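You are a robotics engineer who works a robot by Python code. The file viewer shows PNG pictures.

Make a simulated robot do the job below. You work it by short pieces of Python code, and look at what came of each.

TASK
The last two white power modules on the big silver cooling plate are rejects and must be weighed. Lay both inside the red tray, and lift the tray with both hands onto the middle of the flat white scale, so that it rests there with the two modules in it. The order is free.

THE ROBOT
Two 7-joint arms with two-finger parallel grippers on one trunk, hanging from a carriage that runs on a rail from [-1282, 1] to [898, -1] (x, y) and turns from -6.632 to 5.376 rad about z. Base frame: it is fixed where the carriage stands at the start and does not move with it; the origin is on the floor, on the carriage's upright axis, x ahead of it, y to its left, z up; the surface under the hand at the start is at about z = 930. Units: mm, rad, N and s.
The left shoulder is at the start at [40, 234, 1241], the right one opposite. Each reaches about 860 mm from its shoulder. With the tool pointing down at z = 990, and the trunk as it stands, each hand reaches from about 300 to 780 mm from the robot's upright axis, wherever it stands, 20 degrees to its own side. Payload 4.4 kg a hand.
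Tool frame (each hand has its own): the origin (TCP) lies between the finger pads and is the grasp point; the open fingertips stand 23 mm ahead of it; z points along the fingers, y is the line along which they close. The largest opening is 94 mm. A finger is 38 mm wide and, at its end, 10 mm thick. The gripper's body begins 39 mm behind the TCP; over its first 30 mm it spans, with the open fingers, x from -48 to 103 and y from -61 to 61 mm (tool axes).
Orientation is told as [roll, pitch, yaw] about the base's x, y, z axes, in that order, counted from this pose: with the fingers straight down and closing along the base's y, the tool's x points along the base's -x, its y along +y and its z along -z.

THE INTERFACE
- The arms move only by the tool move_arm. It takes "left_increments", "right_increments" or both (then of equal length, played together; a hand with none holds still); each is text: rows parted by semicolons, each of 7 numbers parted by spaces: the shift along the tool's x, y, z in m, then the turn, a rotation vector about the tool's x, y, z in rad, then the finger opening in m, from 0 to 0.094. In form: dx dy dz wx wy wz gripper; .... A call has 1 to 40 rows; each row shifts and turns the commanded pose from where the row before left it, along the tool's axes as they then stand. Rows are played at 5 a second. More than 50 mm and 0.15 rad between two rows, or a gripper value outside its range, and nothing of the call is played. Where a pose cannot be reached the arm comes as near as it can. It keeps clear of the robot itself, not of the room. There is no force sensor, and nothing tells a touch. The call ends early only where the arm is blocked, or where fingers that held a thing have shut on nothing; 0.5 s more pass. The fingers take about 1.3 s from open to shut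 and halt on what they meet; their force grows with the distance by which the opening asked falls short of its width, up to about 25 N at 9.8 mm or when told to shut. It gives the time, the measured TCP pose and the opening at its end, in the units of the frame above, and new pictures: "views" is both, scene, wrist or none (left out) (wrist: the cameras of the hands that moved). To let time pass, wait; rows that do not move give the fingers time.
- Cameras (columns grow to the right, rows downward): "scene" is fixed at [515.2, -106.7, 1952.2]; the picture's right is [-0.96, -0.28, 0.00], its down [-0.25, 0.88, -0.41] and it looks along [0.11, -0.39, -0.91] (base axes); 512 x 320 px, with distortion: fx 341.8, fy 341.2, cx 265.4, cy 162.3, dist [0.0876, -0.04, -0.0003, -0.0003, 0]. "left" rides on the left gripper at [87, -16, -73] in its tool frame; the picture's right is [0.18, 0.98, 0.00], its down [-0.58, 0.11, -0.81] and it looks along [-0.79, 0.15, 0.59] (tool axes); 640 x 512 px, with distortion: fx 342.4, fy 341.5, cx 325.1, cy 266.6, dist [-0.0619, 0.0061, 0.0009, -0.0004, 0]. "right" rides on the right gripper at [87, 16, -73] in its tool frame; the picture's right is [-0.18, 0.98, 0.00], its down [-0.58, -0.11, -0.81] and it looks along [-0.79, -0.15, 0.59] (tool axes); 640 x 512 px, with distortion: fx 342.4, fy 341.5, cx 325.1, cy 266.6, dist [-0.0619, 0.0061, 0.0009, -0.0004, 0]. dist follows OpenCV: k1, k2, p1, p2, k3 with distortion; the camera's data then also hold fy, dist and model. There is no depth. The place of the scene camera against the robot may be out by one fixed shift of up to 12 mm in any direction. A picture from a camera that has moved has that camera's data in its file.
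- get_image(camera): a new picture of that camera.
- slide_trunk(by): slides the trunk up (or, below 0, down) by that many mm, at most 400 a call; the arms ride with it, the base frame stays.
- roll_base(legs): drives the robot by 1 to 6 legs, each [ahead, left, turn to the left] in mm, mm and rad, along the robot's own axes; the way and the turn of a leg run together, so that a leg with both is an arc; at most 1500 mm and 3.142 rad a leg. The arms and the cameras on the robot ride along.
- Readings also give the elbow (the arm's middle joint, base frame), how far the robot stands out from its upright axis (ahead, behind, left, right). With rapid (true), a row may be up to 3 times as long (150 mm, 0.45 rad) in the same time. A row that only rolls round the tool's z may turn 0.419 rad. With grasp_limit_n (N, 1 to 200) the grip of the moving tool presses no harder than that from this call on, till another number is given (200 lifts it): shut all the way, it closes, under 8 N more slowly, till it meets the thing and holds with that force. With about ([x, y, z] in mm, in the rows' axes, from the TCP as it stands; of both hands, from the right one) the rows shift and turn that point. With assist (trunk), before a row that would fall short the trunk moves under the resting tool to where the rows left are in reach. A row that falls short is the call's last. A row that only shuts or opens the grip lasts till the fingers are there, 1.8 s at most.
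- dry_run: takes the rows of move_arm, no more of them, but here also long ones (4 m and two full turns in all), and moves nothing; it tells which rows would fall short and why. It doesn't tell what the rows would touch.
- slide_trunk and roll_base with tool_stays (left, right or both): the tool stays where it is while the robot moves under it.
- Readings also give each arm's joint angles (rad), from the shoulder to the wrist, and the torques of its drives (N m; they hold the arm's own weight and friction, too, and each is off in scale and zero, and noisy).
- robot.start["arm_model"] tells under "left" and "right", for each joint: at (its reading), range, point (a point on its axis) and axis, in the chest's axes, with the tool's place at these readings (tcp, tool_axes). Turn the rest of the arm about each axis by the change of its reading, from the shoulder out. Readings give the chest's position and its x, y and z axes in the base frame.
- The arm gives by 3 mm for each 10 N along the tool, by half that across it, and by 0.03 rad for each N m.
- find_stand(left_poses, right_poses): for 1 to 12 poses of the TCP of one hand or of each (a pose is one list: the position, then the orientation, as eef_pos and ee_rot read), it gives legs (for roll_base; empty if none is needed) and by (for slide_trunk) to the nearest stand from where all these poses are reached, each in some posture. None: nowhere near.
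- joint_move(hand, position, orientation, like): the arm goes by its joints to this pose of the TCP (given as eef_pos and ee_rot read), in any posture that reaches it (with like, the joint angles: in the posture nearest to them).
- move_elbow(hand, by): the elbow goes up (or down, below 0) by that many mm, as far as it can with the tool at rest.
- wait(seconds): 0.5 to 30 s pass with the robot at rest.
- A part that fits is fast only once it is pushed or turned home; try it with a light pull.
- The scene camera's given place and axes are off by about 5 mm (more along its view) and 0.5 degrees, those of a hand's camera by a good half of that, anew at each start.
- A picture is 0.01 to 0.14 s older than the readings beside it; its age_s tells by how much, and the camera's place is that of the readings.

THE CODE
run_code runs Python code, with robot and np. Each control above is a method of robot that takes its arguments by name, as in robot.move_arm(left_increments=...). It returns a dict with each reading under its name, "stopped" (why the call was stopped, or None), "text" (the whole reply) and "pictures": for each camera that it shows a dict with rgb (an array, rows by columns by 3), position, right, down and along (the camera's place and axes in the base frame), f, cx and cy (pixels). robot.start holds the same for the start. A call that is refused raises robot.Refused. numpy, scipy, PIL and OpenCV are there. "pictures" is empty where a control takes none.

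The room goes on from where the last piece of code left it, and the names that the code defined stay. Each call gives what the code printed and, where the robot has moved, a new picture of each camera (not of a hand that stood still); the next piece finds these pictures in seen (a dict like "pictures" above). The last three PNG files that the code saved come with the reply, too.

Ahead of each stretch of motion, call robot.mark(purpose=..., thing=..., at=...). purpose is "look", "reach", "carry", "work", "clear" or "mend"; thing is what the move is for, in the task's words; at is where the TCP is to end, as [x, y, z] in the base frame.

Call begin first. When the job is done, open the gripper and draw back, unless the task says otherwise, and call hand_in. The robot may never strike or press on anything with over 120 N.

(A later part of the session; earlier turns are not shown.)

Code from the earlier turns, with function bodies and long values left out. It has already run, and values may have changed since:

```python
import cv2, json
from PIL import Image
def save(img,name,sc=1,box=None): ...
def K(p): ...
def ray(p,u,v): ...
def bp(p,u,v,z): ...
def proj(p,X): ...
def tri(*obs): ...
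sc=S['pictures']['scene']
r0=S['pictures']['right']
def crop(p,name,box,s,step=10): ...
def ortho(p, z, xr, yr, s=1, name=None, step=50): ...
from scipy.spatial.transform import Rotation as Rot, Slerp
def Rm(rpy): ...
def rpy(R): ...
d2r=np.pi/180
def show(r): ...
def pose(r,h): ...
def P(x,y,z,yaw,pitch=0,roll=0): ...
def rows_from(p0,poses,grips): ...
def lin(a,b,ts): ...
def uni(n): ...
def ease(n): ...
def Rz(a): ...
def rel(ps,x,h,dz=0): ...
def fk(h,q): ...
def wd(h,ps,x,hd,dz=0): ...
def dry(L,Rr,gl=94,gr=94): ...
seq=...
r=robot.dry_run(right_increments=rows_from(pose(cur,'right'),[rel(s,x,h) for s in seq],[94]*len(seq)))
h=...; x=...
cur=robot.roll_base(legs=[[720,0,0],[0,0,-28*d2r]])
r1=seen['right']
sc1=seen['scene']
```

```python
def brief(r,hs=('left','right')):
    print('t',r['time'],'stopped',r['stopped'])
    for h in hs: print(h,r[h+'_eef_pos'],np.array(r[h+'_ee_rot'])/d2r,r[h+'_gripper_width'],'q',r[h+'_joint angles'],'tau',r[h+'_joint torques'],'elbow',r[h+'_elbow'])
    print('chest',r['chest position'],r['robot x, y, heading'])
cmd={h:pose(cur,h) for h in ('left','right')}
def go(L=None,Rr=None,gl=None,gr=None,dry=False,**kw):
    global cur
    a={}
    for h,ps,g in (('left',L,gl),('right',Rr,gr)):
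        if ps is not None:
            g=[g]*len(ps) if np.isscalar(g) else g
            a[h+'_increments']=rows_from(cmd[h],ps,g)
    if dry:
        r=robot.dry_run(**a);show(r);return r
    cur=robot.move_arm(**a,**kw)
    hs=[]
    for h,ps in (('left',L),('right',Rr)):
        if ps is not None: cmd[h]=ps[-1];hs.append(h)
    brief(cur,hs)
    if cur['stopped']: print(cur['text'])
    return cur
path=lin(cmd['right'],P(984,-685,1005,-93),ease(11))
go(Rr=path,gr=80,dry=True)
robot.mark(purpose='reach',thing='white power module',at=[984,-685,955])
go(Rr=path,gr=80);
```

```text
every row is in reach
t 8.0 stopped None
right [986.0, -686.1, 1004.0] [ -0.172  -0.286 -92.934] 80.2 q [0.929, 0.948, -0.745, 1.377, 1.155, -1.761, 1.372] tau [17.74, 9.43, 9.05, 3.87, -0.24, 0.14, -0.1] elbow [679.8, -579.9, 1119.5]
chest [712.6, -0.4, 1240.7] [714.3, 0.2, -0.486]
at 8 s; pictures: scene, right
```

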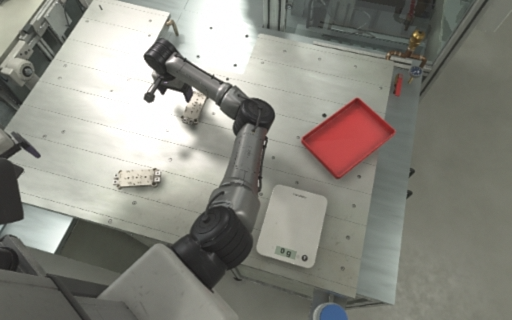

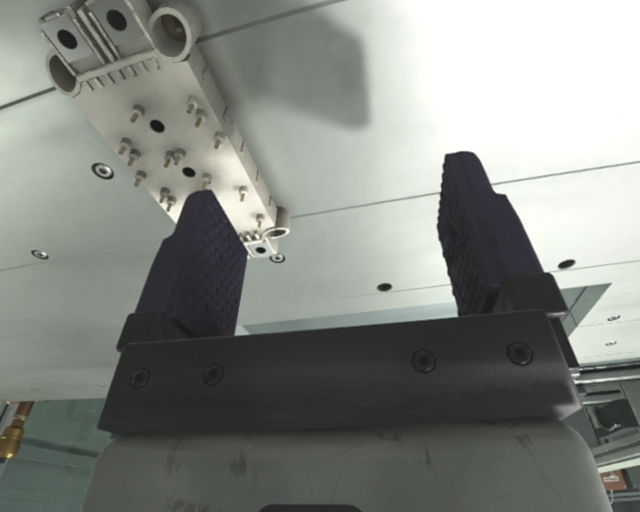

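```python
r2=seen['right'];sc2=seen['scene']
r2b=robot.get_image(camera='right')['pictures']['right']
print(np.abs(r2['rgb'].astype(int)-r2b['rgb']).mean())
ortho(r2b,946,(860,1040),(-780,-580),5,'b.png',20)
ortho(sc2,945,(150,1250),(-1150,-100),1,'a.png')
crop(r2b,'c.png',(20,0,320,280),3.5,20)
```

```text
1.2945393880208333
at 8 s; pictures: b.png, a.png, c.png
```

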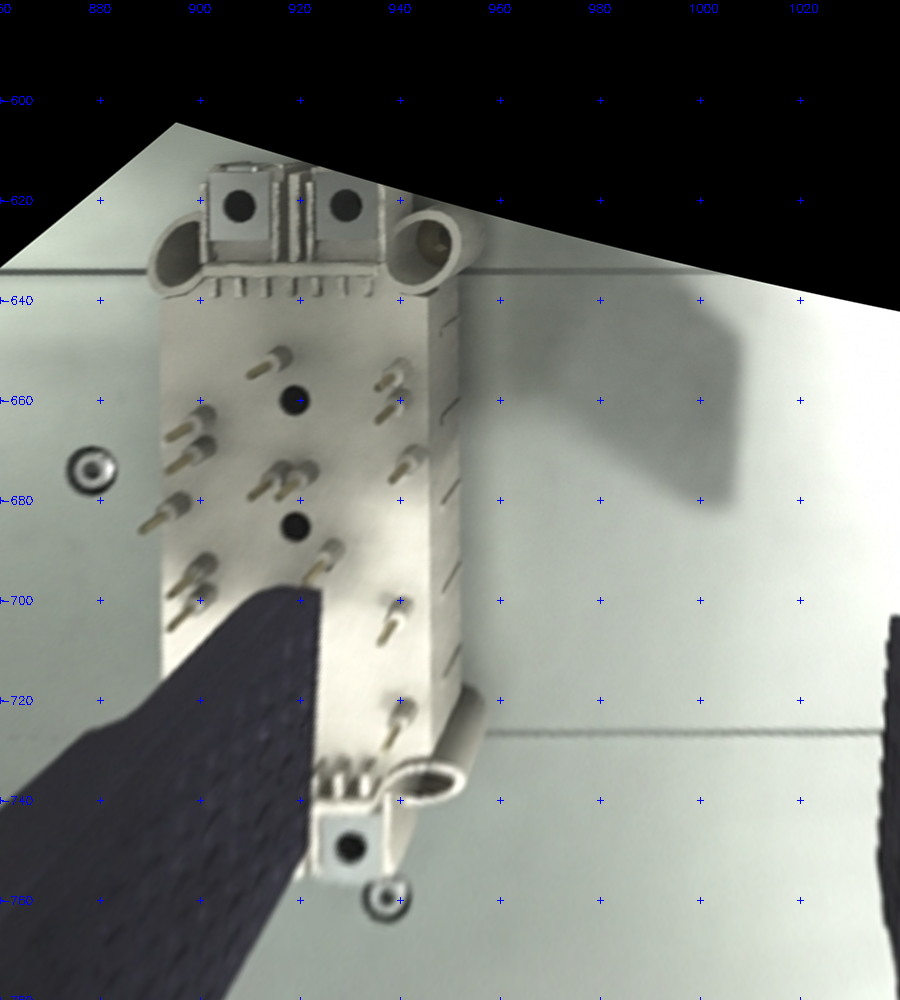

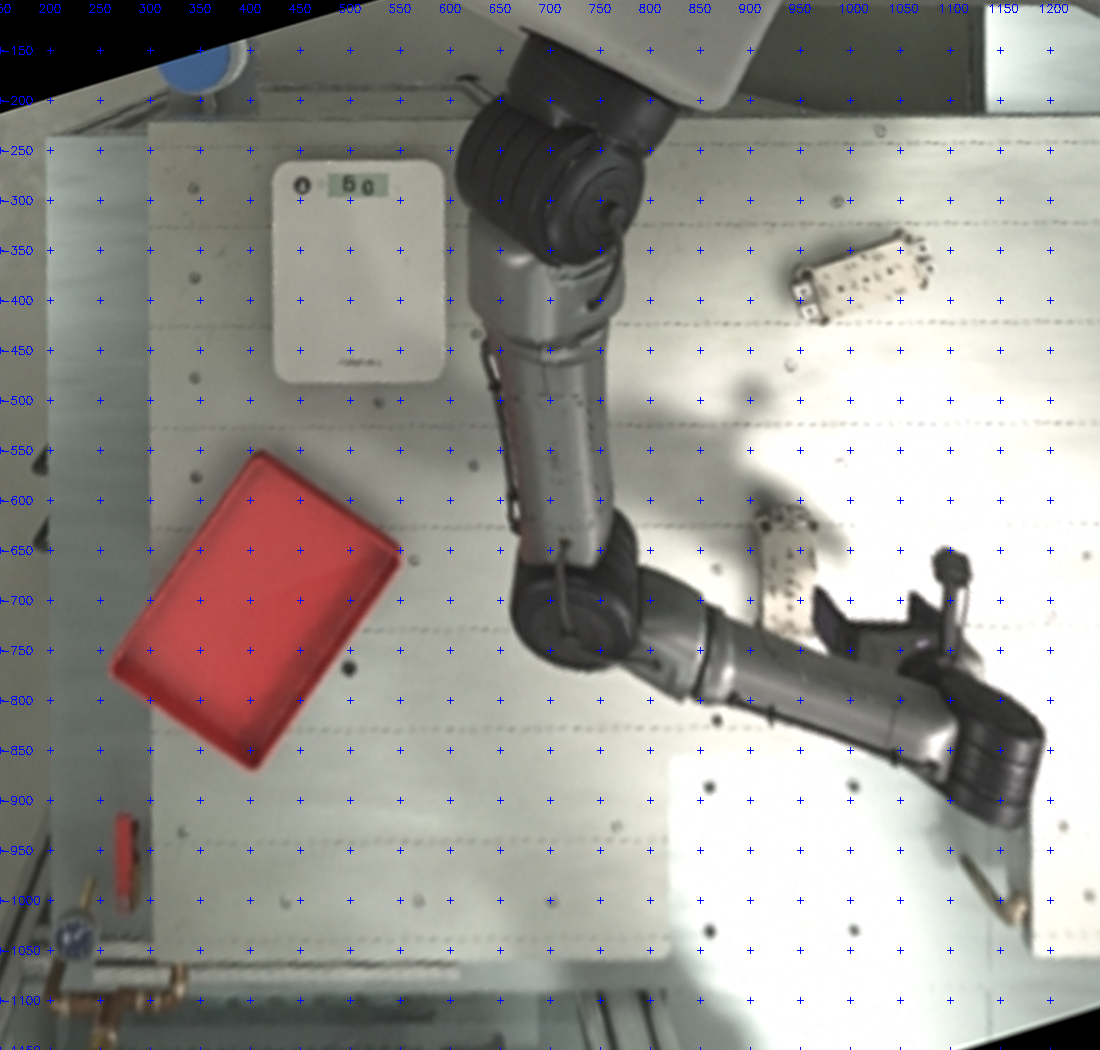

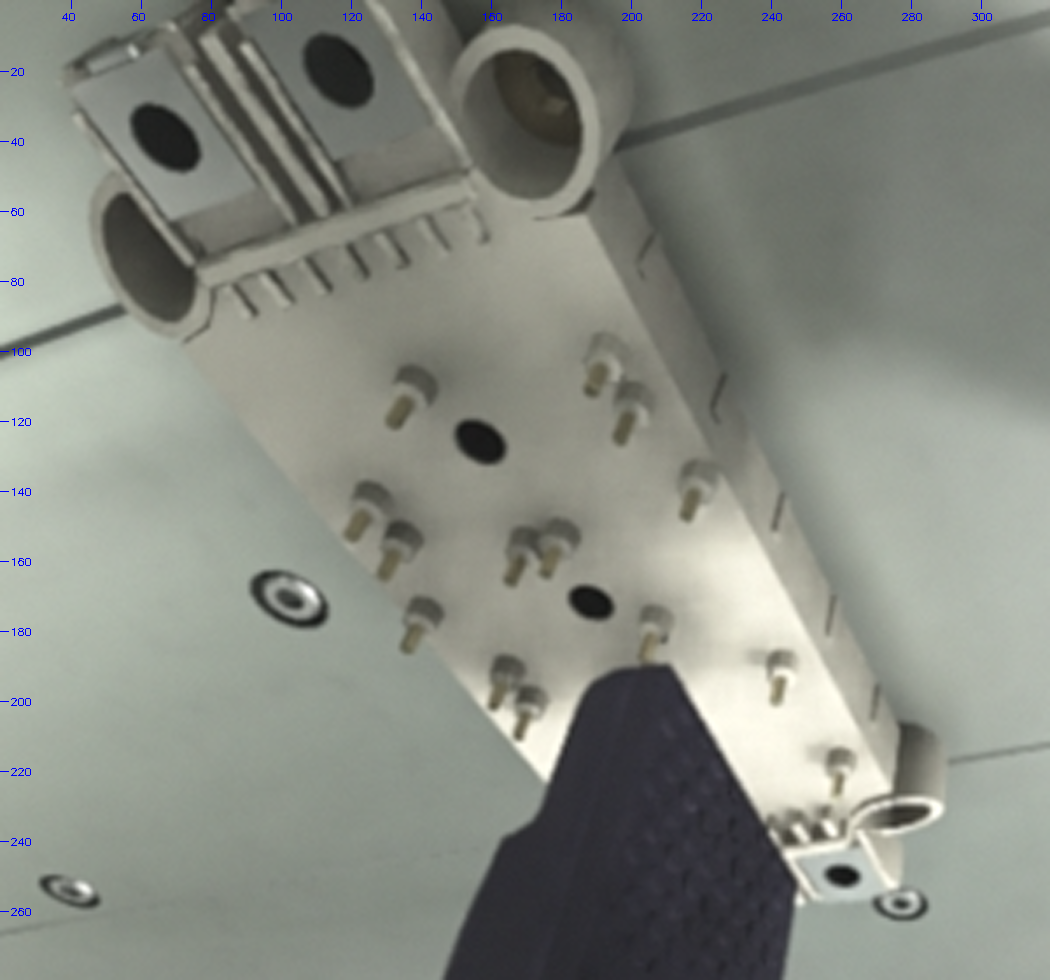

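```python
def img(c): return robot.get_image(camera=c)['pictures'][c]
r2c=img('right');sc2c=img('scene')
def blob(p,u,v,r=6):
    g=p['rgb'].astype(float).mean(2);u0,v0=int(round(u)),int(round(v))
    w=g[max(0,v0-r):v0+r+1,u0-r:u0+r+1];t=(w.min()+np.percentile(w,80))/2;m=np.clip(t-w,0,None)>0
    yy,xx=np.nonzero(m);return u0-r+xx.mean(),max(0,v0-r)+yy.mean()
for p in (r2,r2b,r2c): print(p['age_s'],bp(p,*blob(p,188.5,172,9),946),bp(p,*blob(p,157,126,10),946))
print(tri((r1,*blob(r1,299,89,8)),(r2c,102.3,170.7)),tri((r1,*blob(r1,275,183,6)),(r2c,277,257.8)),tri((r1,*blob(r1,282.5,234,6)),(r2c,*blob(r2c,384,287,10))),tri((r1,*blob(r1,341,278,5)),(r2c,*blob(r2c,567,264,11))))
a=ortho(sc2c,946,(860,1040),(-780,-580),3,None,20);b=ortho(r2c,946,(860,1040),(-780,-580),3,None,20)
Image.fromarray(np.hstack([a,b])).save('a.png')
print(bp(r2c,*blob(r2c,116.5,20,13),946),bp(r2c,*blob(r2c,67,39,12),946),bp(r2c,*blob(r2c,260.5,250,6),946))
```

```text
0.026 [ 919.09  -685.292  946.   ] [ 918.884 -659.952  946.   ]
0.026 [ 919.09  -685.292  946.   ] [ 918.884 -659.952  946.   ]
0.026 [ 919.09  -685.292  946.   ] [ 918.884 -659.952  946.   ]
(array([ 866.5, -679.1,  933.6]), [1.7, 1.7]) (array([ 931. , -773.1,  934.1]), [0.6, 0.6]) (array([ 999.3, -827.5,  934.1]), [0.3, 0.3]) (array([1130.9, -825.8,  935.6]), [0.2, 0.2])
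[ 929.16  -620.987  946.   ] [ 907.835 -621.118  946.   ] [ 930.088 -749.275  946.   ]
at 8 s; pictures: a.png
```

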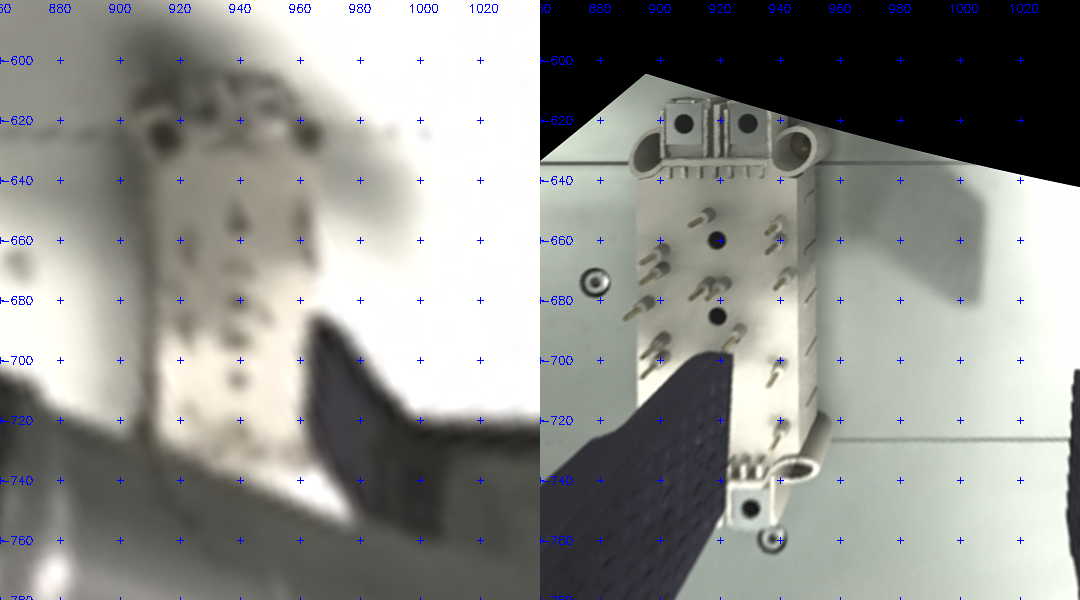

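```python
cur=robot.wait(seconds=0.5);brief(cur)
r2c=img('right');sc2c=img('scene')
a=ortho(sc2c,946,(840,1040),(-780,-580),3,None,20);b=ortho(r2c,946,(840,1040),(-780,-580),3,None,20)
Image.fromarray(np.hstack([a,b])).save('a.png')
```

```text
t 8.9 stopped None
left [1169.0, -263.4, 1206.1] [ -0.115   0.    -27.846] 94.3 q [1.513, 0.133, -1.114, 1.463, 1.456, -2.011, 1.29] tau [23.44, 0.07, 7.72, 2.03, 0.06, -0.06, -0.08] elbow [1197.9, 30.8, 1234.1]
right [985.7, -686.1, 1004.4] [ -0.057  -0.286 -92.762] 80.2 q [0.927, 0.948, -0.744, 1.379, 1.155, -1.759, 1.372] tau [17.86, 9.51, 8.66, 3.98, -0.2, 0.07, -0.14] elbow [679.0, -578.4, 1115.7]
chest [712.5, -0.5, 1240.7] [714.3, 0.2, -0.486]
at 9 s; pictures: scene, a.png
```

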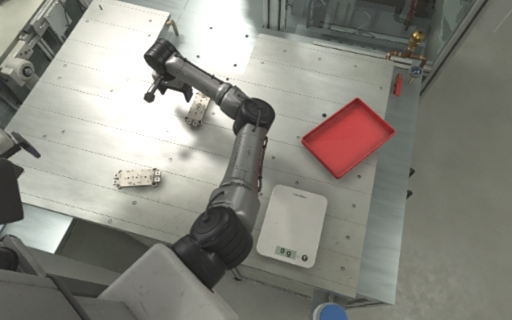

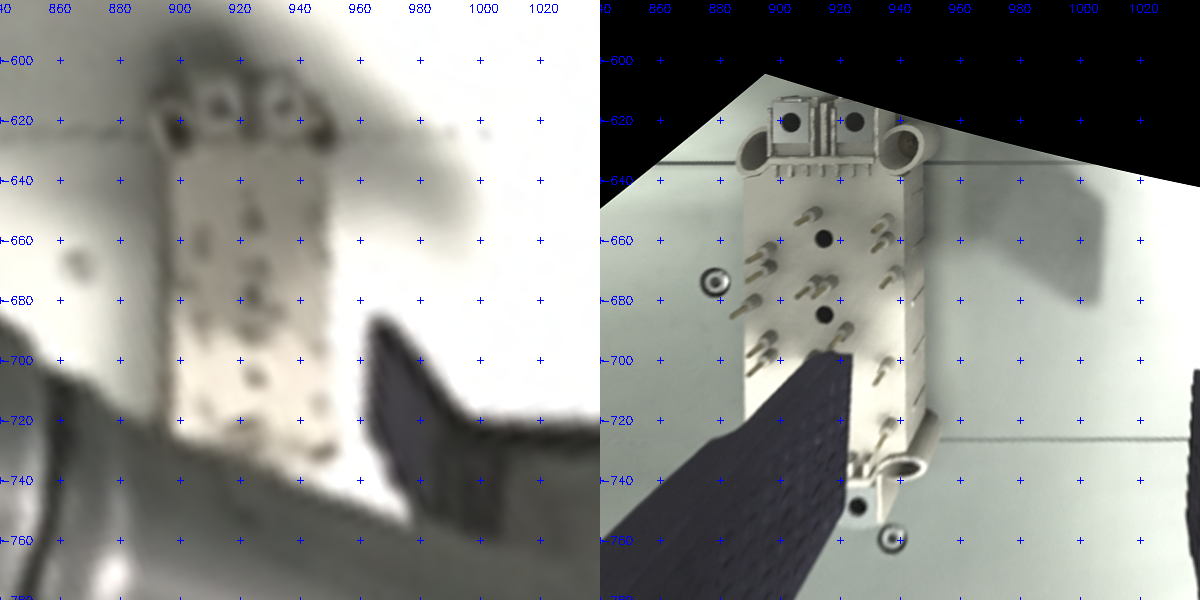

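```python
from scipy.optimize import least_squares
from scipy import ndimage as ndi
def ring(p,u,v,r):
    g=p['rgb'].astype(float).mean(2);u0,v0=int(round(u)),int(round(v))
    a=max(0,v0-r);b=max(0,u0-r);w=g[a:v0+r+1,b:u0+r+1]
    W=cv2.resize(w,None,fx=4,fy=4,interpolation=cv2.INTER_CUBIC)
    bg=np.percentile(W,75);m=W<bg-(bg-W.min())*0.35
    pts=np.argwhere(m)[:,::-1].astype('i4');M=cv2.moments(cv2.convexHull(pts))
    return b+(M['m10']/M['m00']+.5)/4-.5,a+(M['m01']/M['m00']+.5)/4-.5
pics={'sc':('scene',sc),'r0':('right',r0),'r1':('right',r1),'r2':('right',r2c),'sc2':('scene',sc2c)}
O=[]
def add(n,k,u,v,r=0):
    if r: u,v=ring(pics[k][1],u,v,r)
    O.append((n,k,u,v))
add('p1','sc',296.4,182,4);add('p1','r0',337,151.7,8)
add('p2','sc',260.3,193.6,3);add('p2','r0',402,209,6)
add('p3','sc',272.7,157,4);add('p3','r0',299.7,220.5,6)
add('p4','sc',213,113,4);add('p4','r1',299,89,9);add('p4','r2',102.3,170.7,14)
add('p5','sc',204.7,86.8);add('p5','r1',275,183,7);add('p5','r2',277,257.8)
add('p6','sc',192,70.3,4);add('p6','r1',282.5,234,6);add('p6','r2',384,287,10)
add('p7','sc',157,62,4);add('p7','r1',341,278,5);add('p7','r2',567,264,11)
add('p8','sc',227,78.7,4);add('p8','r1',199,172,7)
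add('p9','sc',245.7,107.7,3);add('p9','r1',169.5,33,10)
add('p10','sc',169.7,159.3,4);add('p10','r1',560,9.5,10)
add('p11','sc',262,62.5,3);add('p11','r1',69,166,8)
add('T','sc',304,257.5);add('T','r0',595,51.5)
u,v=proj(sc2c,[924,-652.5,946])[0];add('m1','sc2',u,v);u,v=proj(r2c,[914.5,-659.5,946])[0];add('m1','r2',*blob(r2c,u,v,9))
u,v=proj(sc2c,[924.5,-678.5,946])[0];add('m2','sc2',u,v);u,v=proj(r2c,[914.7,-685,946])[0];add('m2','r2',*blob(r2c,u,v,9))
def corr(p,c):
    A=np.stack([p['right'],p['down'],p['along']],1);q=dict(p)
    q['position']=p['position']+A@c[:3];B=A@Rot.from_rotvec(c[3:]/1000).as_matrix()
    q['right'],q['down'],q['along']=B.T;return q
def BA():
    names=sorted(set(o[0] for o in O));hk=[k for k in pics if pics[k][0]!='scene']
    X0=[tri(*[(pics[k][1],u,v) for n,k,u,v in O if n==m])[0] for m in names]
    def un(x): return dict(scene=x[:6],right=x[6:12],left=x[12:18]),dict(zip(hk,x[19:19+6*len(hk)].reshape(-1,6))),dict(zip(names,x[19+6*len(hk):].reshape(-1,3)))
    def f(x):
        C,E,X=un(x);res=[C['scene']/[7,7,8,7,7,7],C['right']/[2,2,3,4,4,4],C['left']/[2,2,3,4,4,4]]+[e/[1,1,1,1.5,1.5,1.5] for e in E.values()]
        Pc={k:corr(p,C[c]+(E[k] if k in E else 0)) for k,(c,p) in pics.items()}
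        for n in names:
            if n[0]=='p': res.append([(X[n][2]-x[18])/0.2])
        for n,k,u,v in O: res.append((proj(Pc[k],X[n])[0]-[u,v])/0.35)
        return np.concatenate(res)
    s=least_squares(f,np.concatenate([np.zeros(18),[930],np.zeros(6*len(hk)),np.ravel(X0)]),loss='soft_l1',f_scale=2,diff_step=None)
    cov=np.linalg.inv(s.jac.T@s.jac);C,E,X=un(s.x)
    print('plate z',s.x[18],'+-',np.sqrt(cov[18,18]),'rms',np.sqrt(np.mean(s.fun[-2*len(O):]**2))*.35);print(C);print(E);return C,E,X
C,E,X=BA();print({k:X[k] for k in ('T','m1','m2')})
# finger overlay
def toolpts(r,h,pts):
    p,R=pose(r,h);return np.array(pts)@R.T+p
im=cv2.resize(r2c['rgb'],None,fx=2,fy=2)
for pp,col in ((r2c,(255,0,0)),(corr(r2c,C['right']),(0,255,0))):
  for u,v in proj(pp,toolpts(cur,'right',[[x,y,23] for x in (-19,-10,0,10,19) for y in (-40.1,40.1)])): cv2.circle(im,(int(u*2),int(v*2)),3,col,-1)
Image.fromarray(im).save('a.png')
```

```text
plate z 932.2652964456513 +- 2.6711136842036067 rms 0.20631018634180273
{'scene': array([ 5.207, -2.235,  1.809, -2.869, -0.215,  7.263]), 'right': array([-1.107, -0.947, -3.455, -1.522, -0.638, -0.006]), 'left': array([ 0., -0., -0., -0.,  0., -0.])}
{'r0': array([ 0.054, -0.199,  0.283,  0.176,  0.001,  0.123]), 'r1': array([-0.53 ,  0.305, -0.25 , -0.048,  0.044, -1.603]), 'r2': array([ 0.192, -0.339, -0.371, -0.34 , -0.135,  1.43 ])}
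{'T': array([ 448.951, -283.444,  951.561]), 'm1': array([ 916.372, -654.338,  949.916]), 'm2': array([ 916.611, -679.244,  950.016])}
at 9 s; pictures: a.png
```

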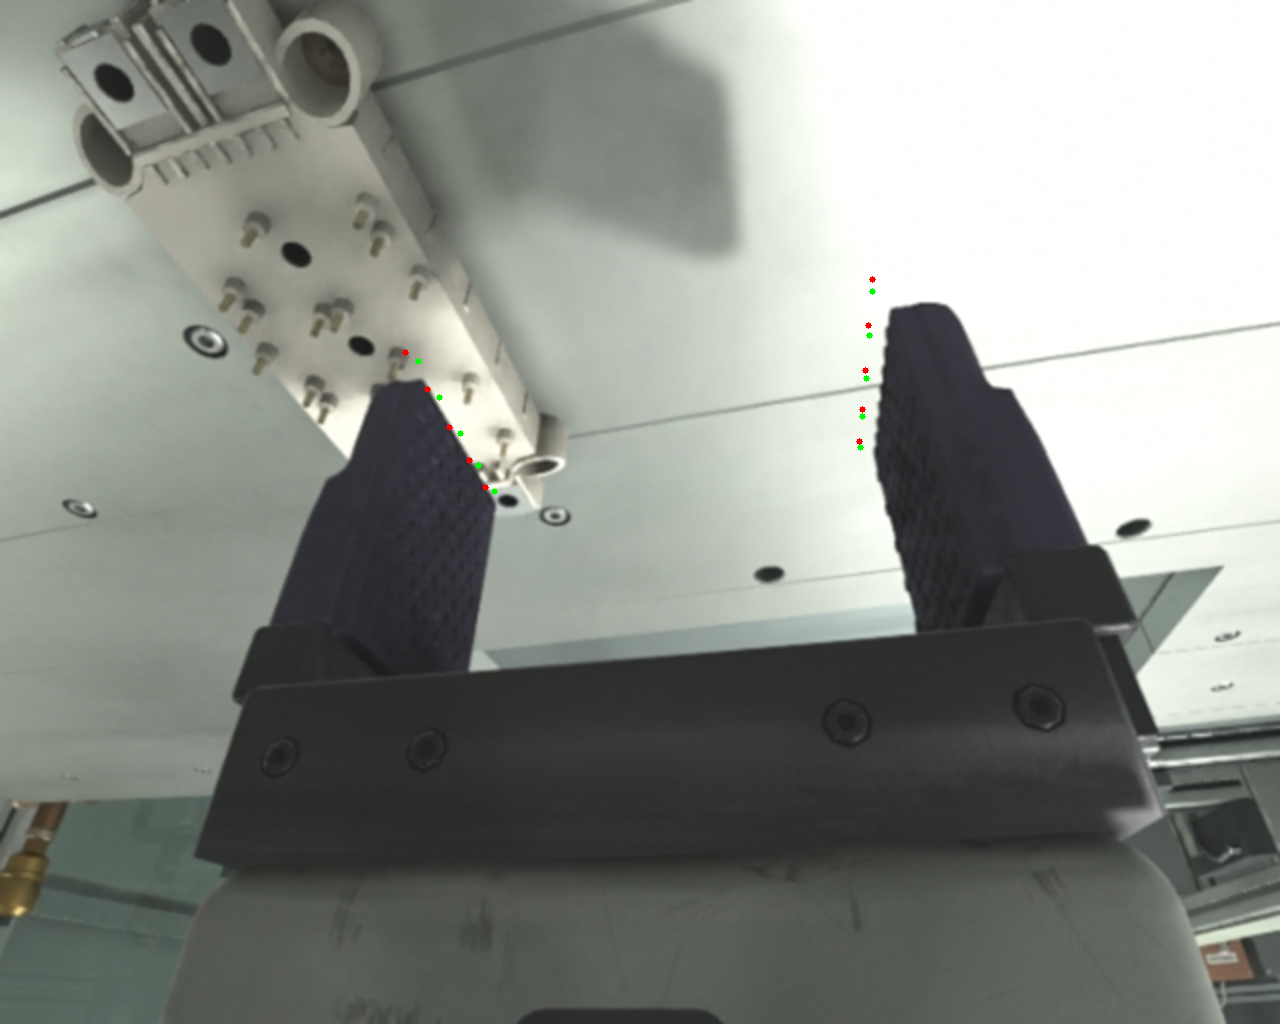

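```python
def spline(keys,n,rad=25,e=True):
    # polyline with rounded corners, resampled with easing
    pts=[k[0] for k in keys];d=np.r_[0,np.cumsum([np.linalg.norm(b-a) for a,b in zip(pts,pts[1:])])]
    sl=Slerp(d,Rot.from_matrix([k[1] for k in keys]))
    rads=[rad]*len(keys) if np.isscalar(rad) else [0]+list(rad)+[0]
    def at(s):
        L=lambda s:np.array([np.interp(s,d,[p[i] for p in pts]) for i in range(3)])
        for j in range(1,len(pts)-1):
            r=min(rads[j],(d[j]-d[j-1])*(1 if j==1 else .5),(d[j+1]-d[j])*(1 if j==len(pts)-2 else .5))
            if abs(s-d[j])<r:
                t=(s-d[j]+r)/(2*r);return (1-t)**2*L(d[j]-r)+2*t*(1-t)*pts[j]+t*t*L(d[j]+r)
        return L(s)
    t=(np.arange(n)+.5)/n;v=np.minimum(1,np.minimum(t,1-t)/min(.5,4/n))*.85+.15
    ss=np.cumsum(v)/v.sum()*d[-1]
    return [(at(s),sl(min(s,d[-1])).as_matrix()) for s in ss]
cmd['right']=pose(cur,'right')
path=spline([cmd['right'],P(916.8,-680,996,-89.7),P(916.8,-680,958.5,-89.7)],8,rad=16)
for p in path: print(p[0])
robot.mark(purpose='reach',thing='white power module',at=[917,-680,958])
go(Rr=path,gr=80);
```

```text
[ 979.796 -685.577 1003.68 ]
[ 968.996 -684.621 1002.364]
[ 953.301 -683.232 1000.45 ]
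[ 932.709 -681.409  997.94 ]
[ 918.761 -680.174  989.521]
[ 916.8   -680.     975.392]
[ 916.8  -680.    964.47]
[ 916.8 -680.   958.5]
t 10.9 stopped None
right [914.8, -680.0, 959.5] [ -0.172   0.344 -89.725] 80.2 q [0.698, 1.119, -0.696, 1.548, 1.232, -1.62, 1.342] tau [14.17, 12.7, 9.33, 3.46, -0.2, 0.08, -0.08] elbow [605.8, -579.6, 1117.3]
chest [712.5, -0.5, 1240.7] [714.3, 0.2, -0.486]
at 11 s; pictures: scene, right
```

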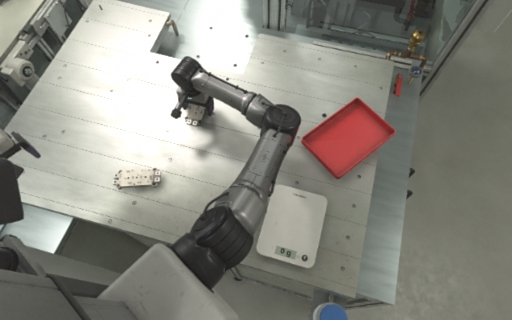

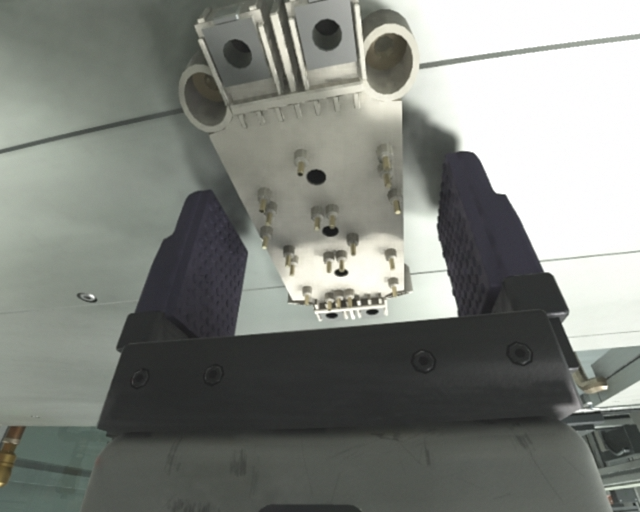

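```python
r3=seen['right'];pics['r3']=('right',r3)
add('m1','r3',*blob(r3,316,177,12));add('m2','r3',330.3,231);add('p4','r3',87,297,14) if False else None
print(bp(corr(r3,C['right']),87,297,932))
add('m3','r3',237,53);add('m4','r3',327,34.5)
add('m3','r2',*blob(r2c,57,41,13));add('m4','r2',*blob(r2c,105,22.5,13))
C,E,X=BA();print({k:X[k] for k in ('T','m1','m2','m3','m4')})
ortho(corr(r3,C['right']),X['m1'][2],(840,1000),(-770,-600),5,'a.png',20);
```

```text
[ 759.364 -731.481  932.   ]
plate z 932.9425936115451 +- 2.5976454913928095 rms 0.19069584905249012
{'scene': array([ 5.665, -2.308,  2.188, -2.584, -0.194,  6.933]), 'right': array([-1.232, -1.008, -3.742, -1.929, -0.967, -0.573]), 'left': array([ 0.,  0., -0.,  0., -0.,  0.])}
{'r0': array([ 0.042, -0.107,  0.286,  0.089, -0.005,  0.127]), 'r1': array([-0.599,  0.353, -0.354, -0.052,  0.016, -1.65 ]), 'r2': array([-0.097,  0.209, -0.273, -0.548, -0.363,  1.606]), 'r3': array([ 0.34 , -0.739, -0.017,  0.239,  0.216, -0.178])}
{'T': array([ 448.621, -284.002,  952.055]), 'm1': array([ 915.777, -654.447,  950.463]), 'm2': array([ 916.003, -679.372,  950.586]), 'm3': array([ 905.176, -616.37 ,  950.462]), 'm4': array([ 926.049, -616.275,  950.734])}
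at 11 s; pictures: a.png
```

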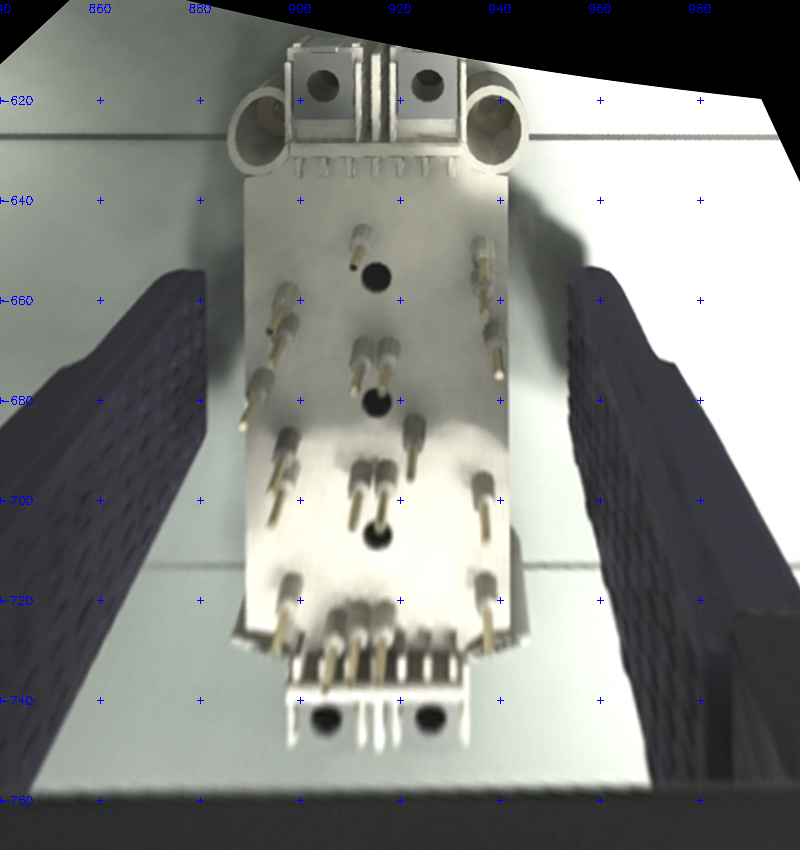

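```python
go(Rr=[cmd['right']],gr=0)
def redmask(im):
    im=im.astype(float);return (im[...,0]-(im[...,1]+im[...,2])/2)/(im.sum(2)+1)
scc=corr(sc2c,C['scene']);r0c=corr(r0,C['right']+E['r0'])
print('tray far',tri((scc,301.5,139.5),(r0c,215,200.5)))
a=ortho(scc,956,(230,590),(-890,-520),3,'a.png',20);b=ortho(r0c,956,(330,590),(-850,-520),3,'b.png',20)
m=(redmask(ortho(scc,956,(230,590),(-890,-520),3,None,0))>0.14).astype('u1')
c=max(cv2.findContours(m,0,1)[0],key=len);(cx,cy),(w,h),an=cv2.minAreaRect(c);print(230+cx/3,-520-cy/3,w/3,h/3,an)
```

```text
t 12.4 stopped None
right [914.7, -680.0, 959.5] [ -0.172   0.344 -89.725] 52.3 q [0.698, 1.119, -0.696, 1.548, 1.232, -1.62, 1.342] tau [14.57, 13.0, 8.59, 3.07, -0.31, -0.13, -0.11] elbow [605.8, -579.6, 1117.3]
chest [712.5, -0.5, 1240.7] [714.3, 0.2, -0.486]
tray far (array([ 542.9, -648.1,  958.4]), [1.1, 1.1])
400.78690592447913 -702.2738037109375 184.7151896158854 270.70745849609375 34.96074676513672
at 12 s; pictures: scene, right, a.png, b.png
```

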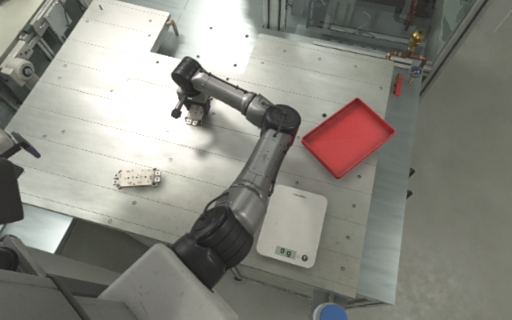

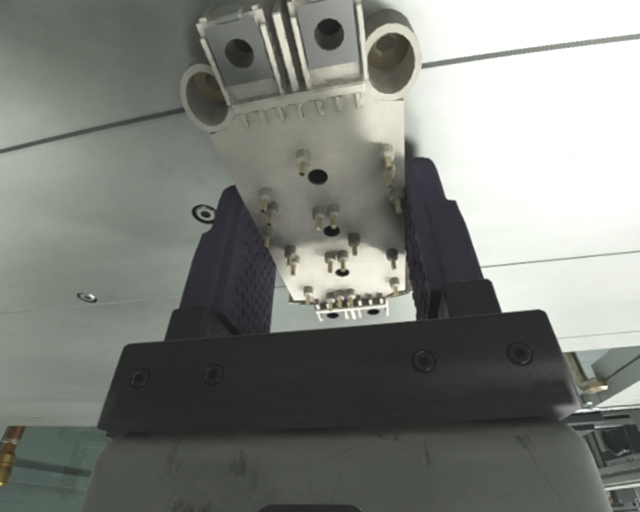

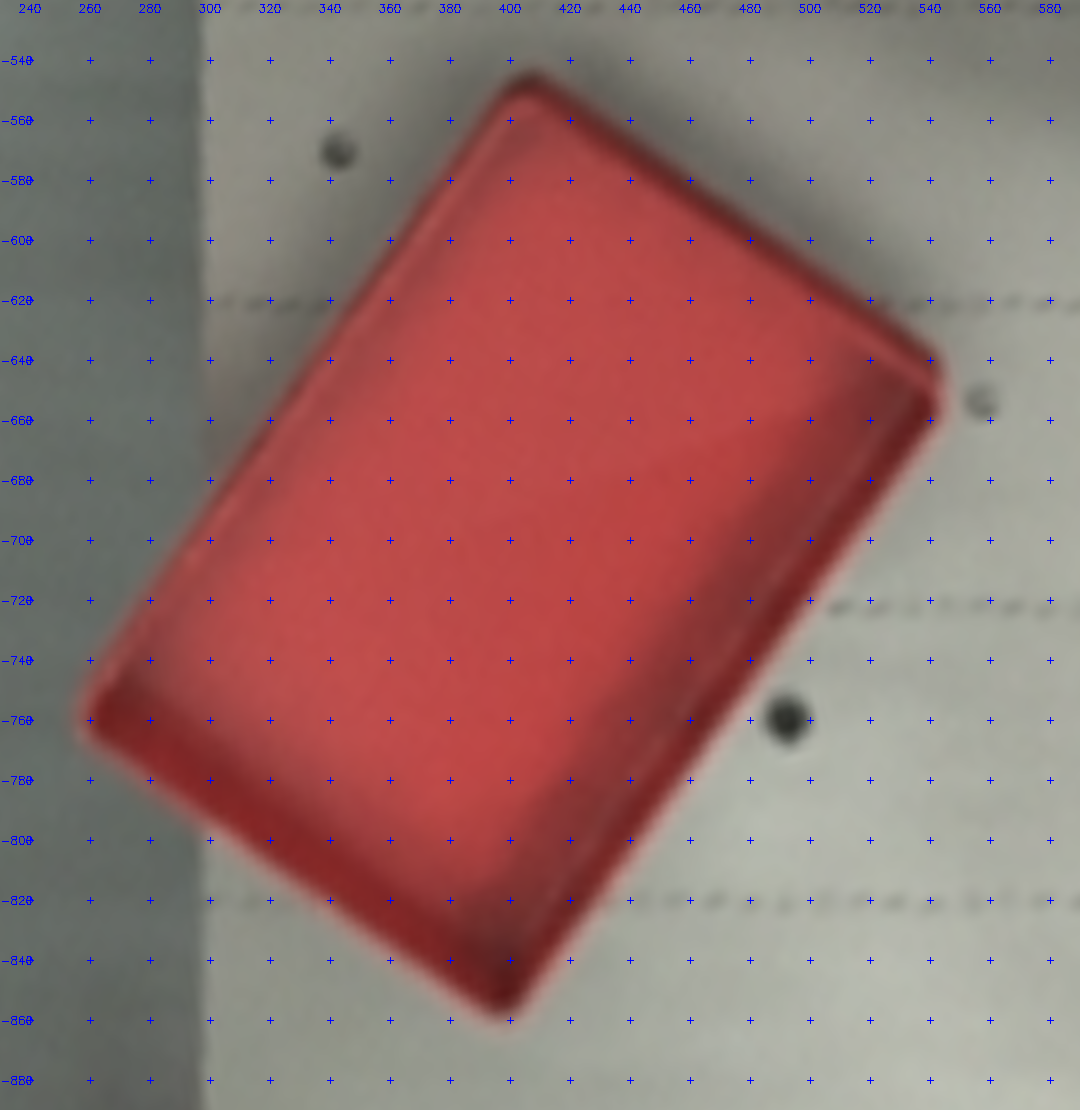

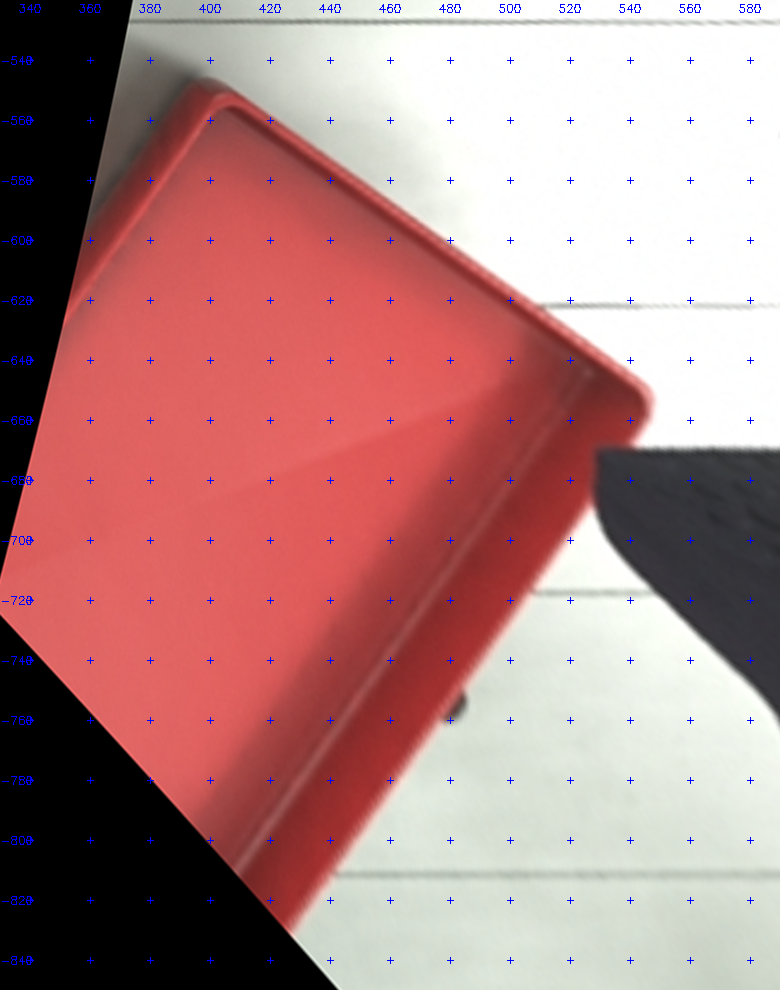

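```python
tc=np.array([401,-704.]);ty=-35
ul=np.array([-np.sin(ty*d2r),np.cos(ty*d2r)]);us=np.array([np.cos(ty*d2r),np.sin(ty*d2r)])
s1=tc-40*ul;s2=tc+40*ul
p0=cmd['right']
path=spline([p0,(p0[0]+[0,0,72],p0[1]),P(*s1,1032,ty),P(*s1,1002,ty)],22,rad=[50,30])
go(Rr=path,gr=0,dry=True)
robot.mark(purpose='carry',thing='white power module into the red tray',at=[*s1,963])
go(Rr=path,gr=0);
```

```text
every row is in reach
t 17.2 stopped None
right [376.9, -734.0, 1002.9] [  0.172  -0.057 -35.18 ] 52.3 q [0.932, 2.117, -1.738, 1.395, 2.105, -0.965, -0.796] tau [-4.35, 15.63, 7.34, -3.19, -0.27, 0.07, -0.13] elbow [361.4, -456.8, 1338.8]
chest [712.6, -0.1, 1241.7] [714.3, 0.2, -0.486]
at 17 s; pictures: scene, right
```

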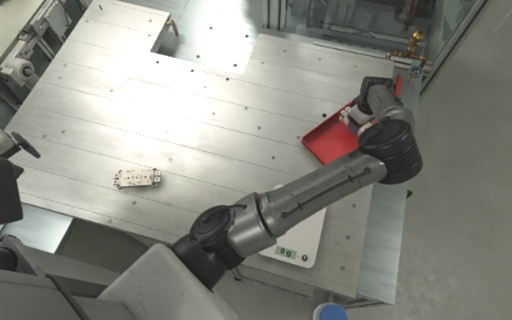

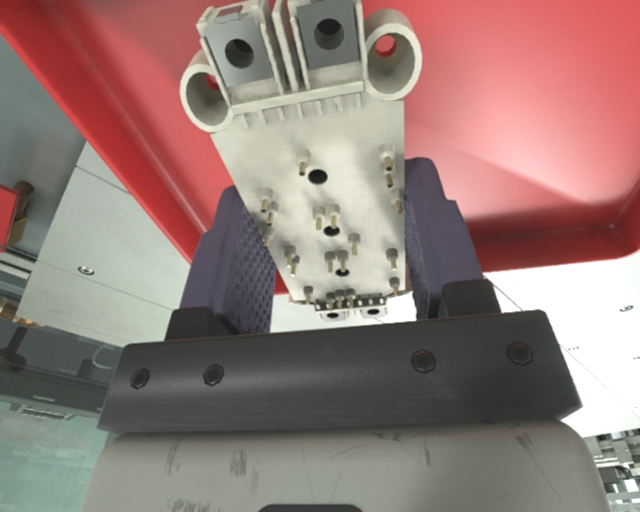

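```python
r4=seen['right'];r4c=corr(r4,C['right'])
def tf(Pw): Pw=np.atleast_2d(Pw);d=Pw[:,:2]-tc;return np.c_[d@us,d@ul]
def edge_col(p,u,v0,v1):
    m=redmask(p['rgb'])[:,u];s=1 if v1>v0 else -1
    for v in range(v0,v1,s):
        if m[v]>0.12: return u,v-s*0.5
for z in (954,958,962):
    a=tf([bp(r4c,*edge_col(r4,u,292,200),z) for u in (495,520,560,600,630)])
    b=tf([bp(r0c,*edge_col(r0,u,230,100),z) for u in (5,40,80,130,160)])
    c=tf([bp(scc,*edge_col(sc2c,u,90,150),z) for u in (310,320,330,340,350)])
    d=tf([bp(r4c,*edge_col(r4,u,170 if u<60 else 300,0),z) for u in (5,40,80,120,160,180)])
    print(z,'long wall r4',a[:,0],'r0',b[:,0],'sc',c[:,0],'\n  far short wall r4',d.T)
ortho(r4c,958,(230,590),(-890,-520),3,'a.png',20);
crop(r4,'b.png',(440,170,640,300),6,20)
```

```text
954 long wall r4 [ 99.753  99.381  99.738 101.273  98.157] r0 [96.249 96.175 95.367 96.039 96.387] sc [92.505 91.224 89.921 91.487 90.163] 
  far short wall r4 [[ -74.007  -58.166  -36.419  -10.07    24.234   45.782]
 [-136.67  -136.781 -137.014 -136.772 -136.743 -136.844]]
958 long wall r4 [93.624 93.264 93.61  95.095 92.078] r0 [92.055 91.982 91.184 91.848 92.19 ] sc [91.13  89.854 88.556 90.116 88.797] 
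  far short wall r4 [[ -74.611  -59.274  -38.219  -12.707   20.506   41.369]
 [-133.04  -133.147 -133.373 -133.139 -133.111 -133.208]]
962 long wall r4 [87.495 87.146 87.481 88.918 86.   ] r0 [87.86  87.789 87.002 87.656 87.994] sc [89.755 88.484 87.192 88.745 87.431] 
  far short wall r4 [[ -75.216  -60.382  -40.018  -15.345   16.778   36.956]
 [-129.41  -129.514 -129.732 -129.505 -129.478 -129.572]]
at 17 s; pictures: a.png, b.png
```

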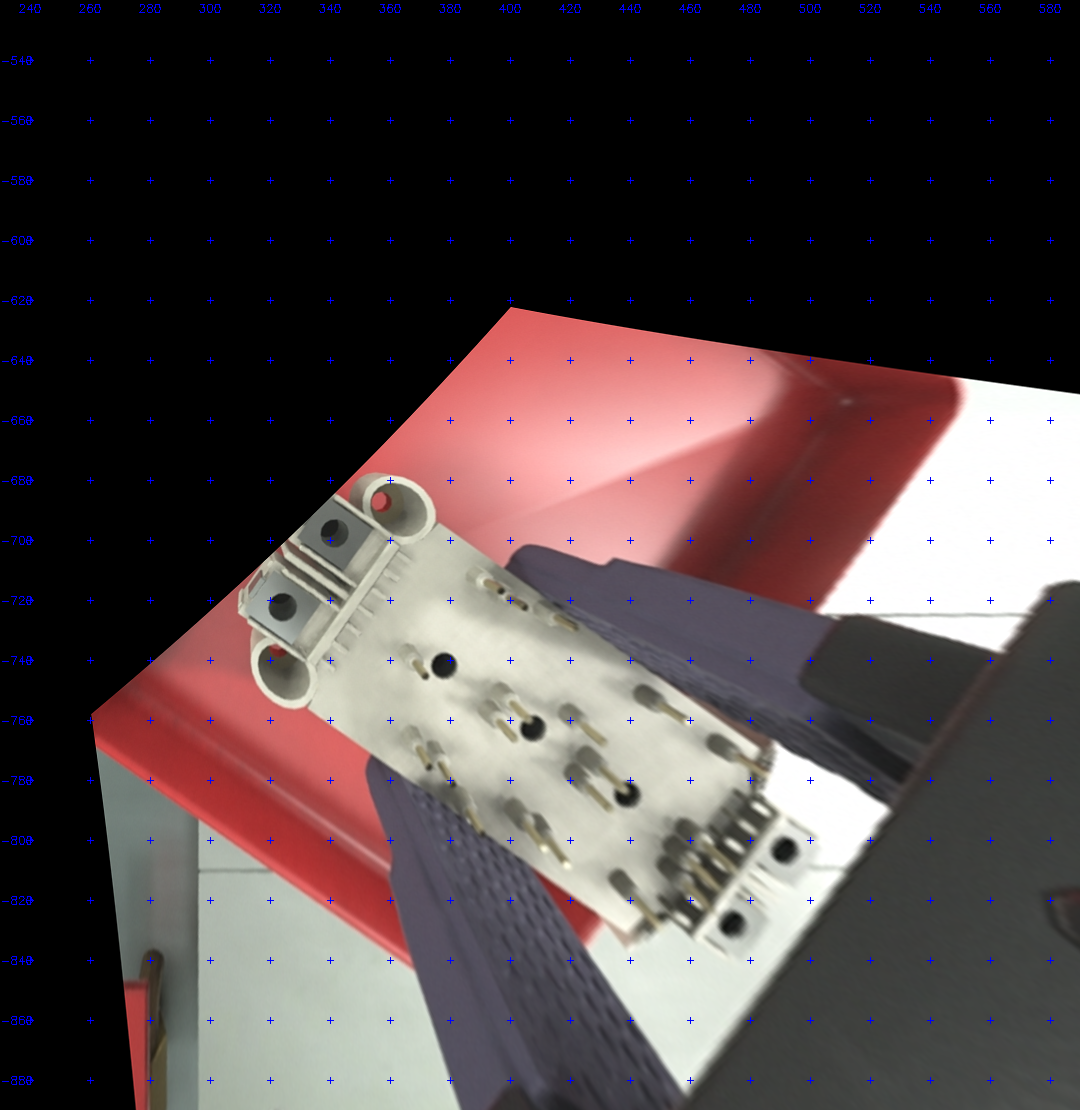

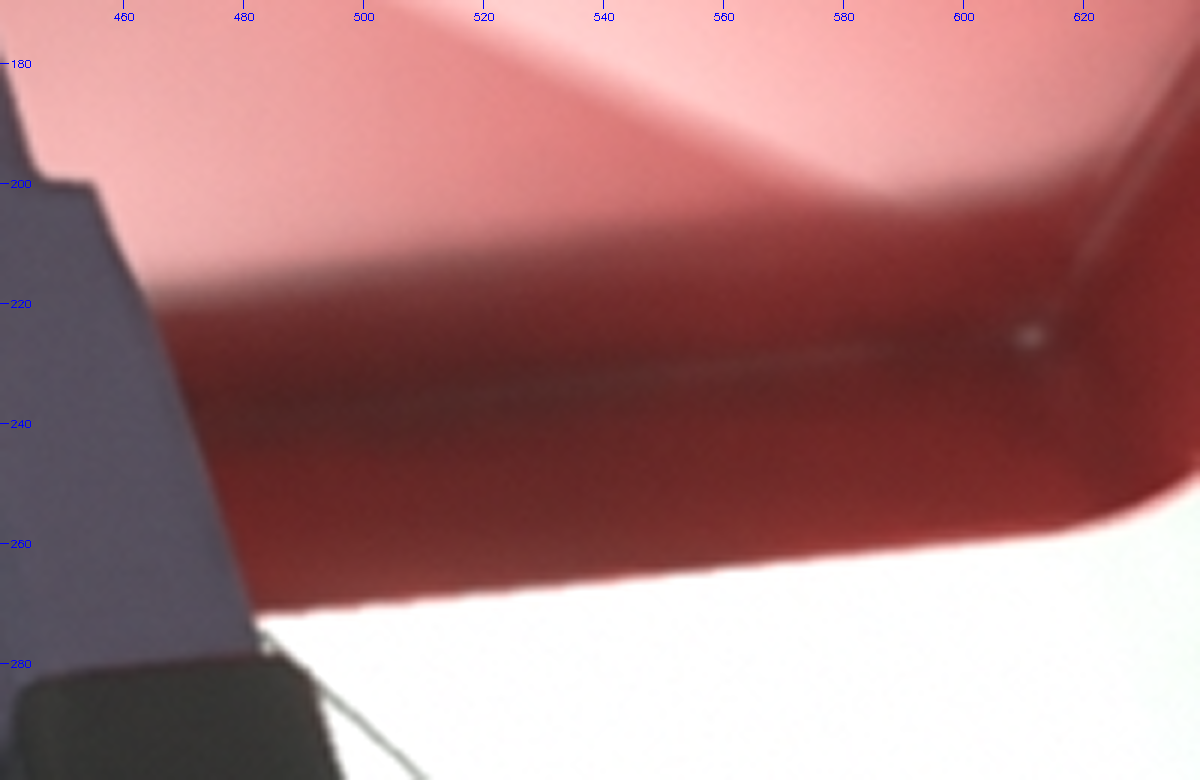

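```python
path=lin(cmd['right'],P(*(s1+1.5*us),961.5,ty),ease(5))
go(Rr=path,gr=0);
```

```text
t 18.5 stopped None
right [377.0, -735.3, 962.9] [  0.      0.229 -35.351] 52.3 q [0.974, 2.054, -1.845, 1.36, 2.114, -0.888, -0.803] tau [-4.18, 14.17, 5.89, -3.1, -0.29, 0.2, -0.11] elbow [365.0, -468.6, 1314.6]
chest [712.5, -0.6, 1241.8] [714.4, 0.2, -0.486]
at 19 s; pictures: scene, right
```

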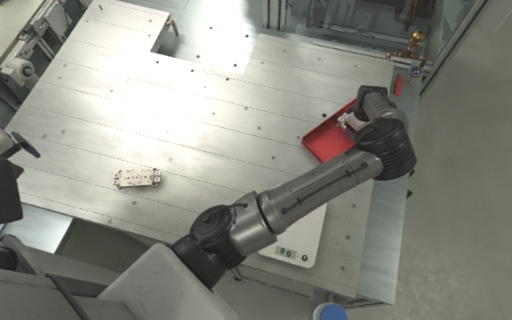

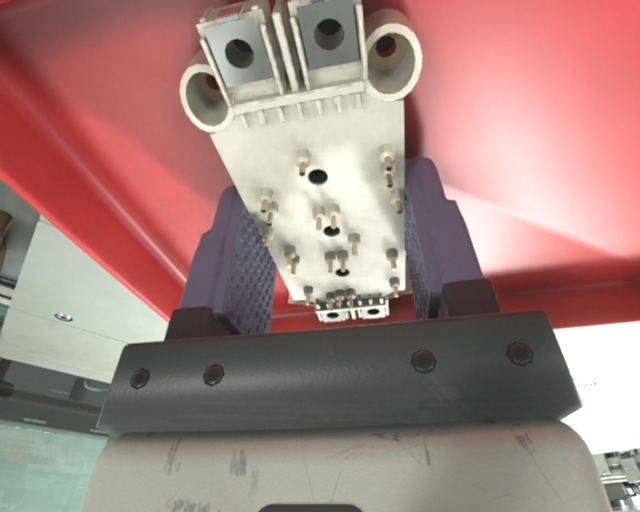

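```python
r5=seen['right']
robot.mark(purpose='clear',thing='white power module in the red tray',at=[*s1,1020])
go(Rr=[cmd['right']],gr=70)
s=corr(img('scene'),C['scene'])
ortho(s,950.5,(910,1110),(-460,-300),5,'a.png',20)
print([bp(s,u,v,950.5) for u,v in [(128,177.4),(136.3,177),(145,176.5),(115.6,174.8),(114.7,181.3),(157.3,172.7),(156.6,178.7)]])
```

```text
t 19.3 stopped None
right [378.3, -734.6, 960.8] [  0.115   0.057 -35.237] 70.0 q [0.977, 2.053, -1.848, 1.36, 2.117, -0.888, -0.805] tau [-3.7, 13.95, 6.12, -3.27, -0.12, -0.07, -0.21] elbow [364.7, -471.2, 1315.9]
chest [712.5, -0.5, 1241.6] [714.3, 0.2, -0.486]
[array([1032.07 , -373.925,  950.5  ]), array([1008.292, -381.971,  950.5  ]), array([ 983.368, -390.694,  950.5  ]), array([1072.152, -371.742,  950.5  ]), array([1065.135, -351.241,  950.5  ]), array([ 952.091, -412.798,  950.5  ]), array([ 946.118, -393.475,  950.5  ])]
at 19 s; pictures: scene, right, a.png
```

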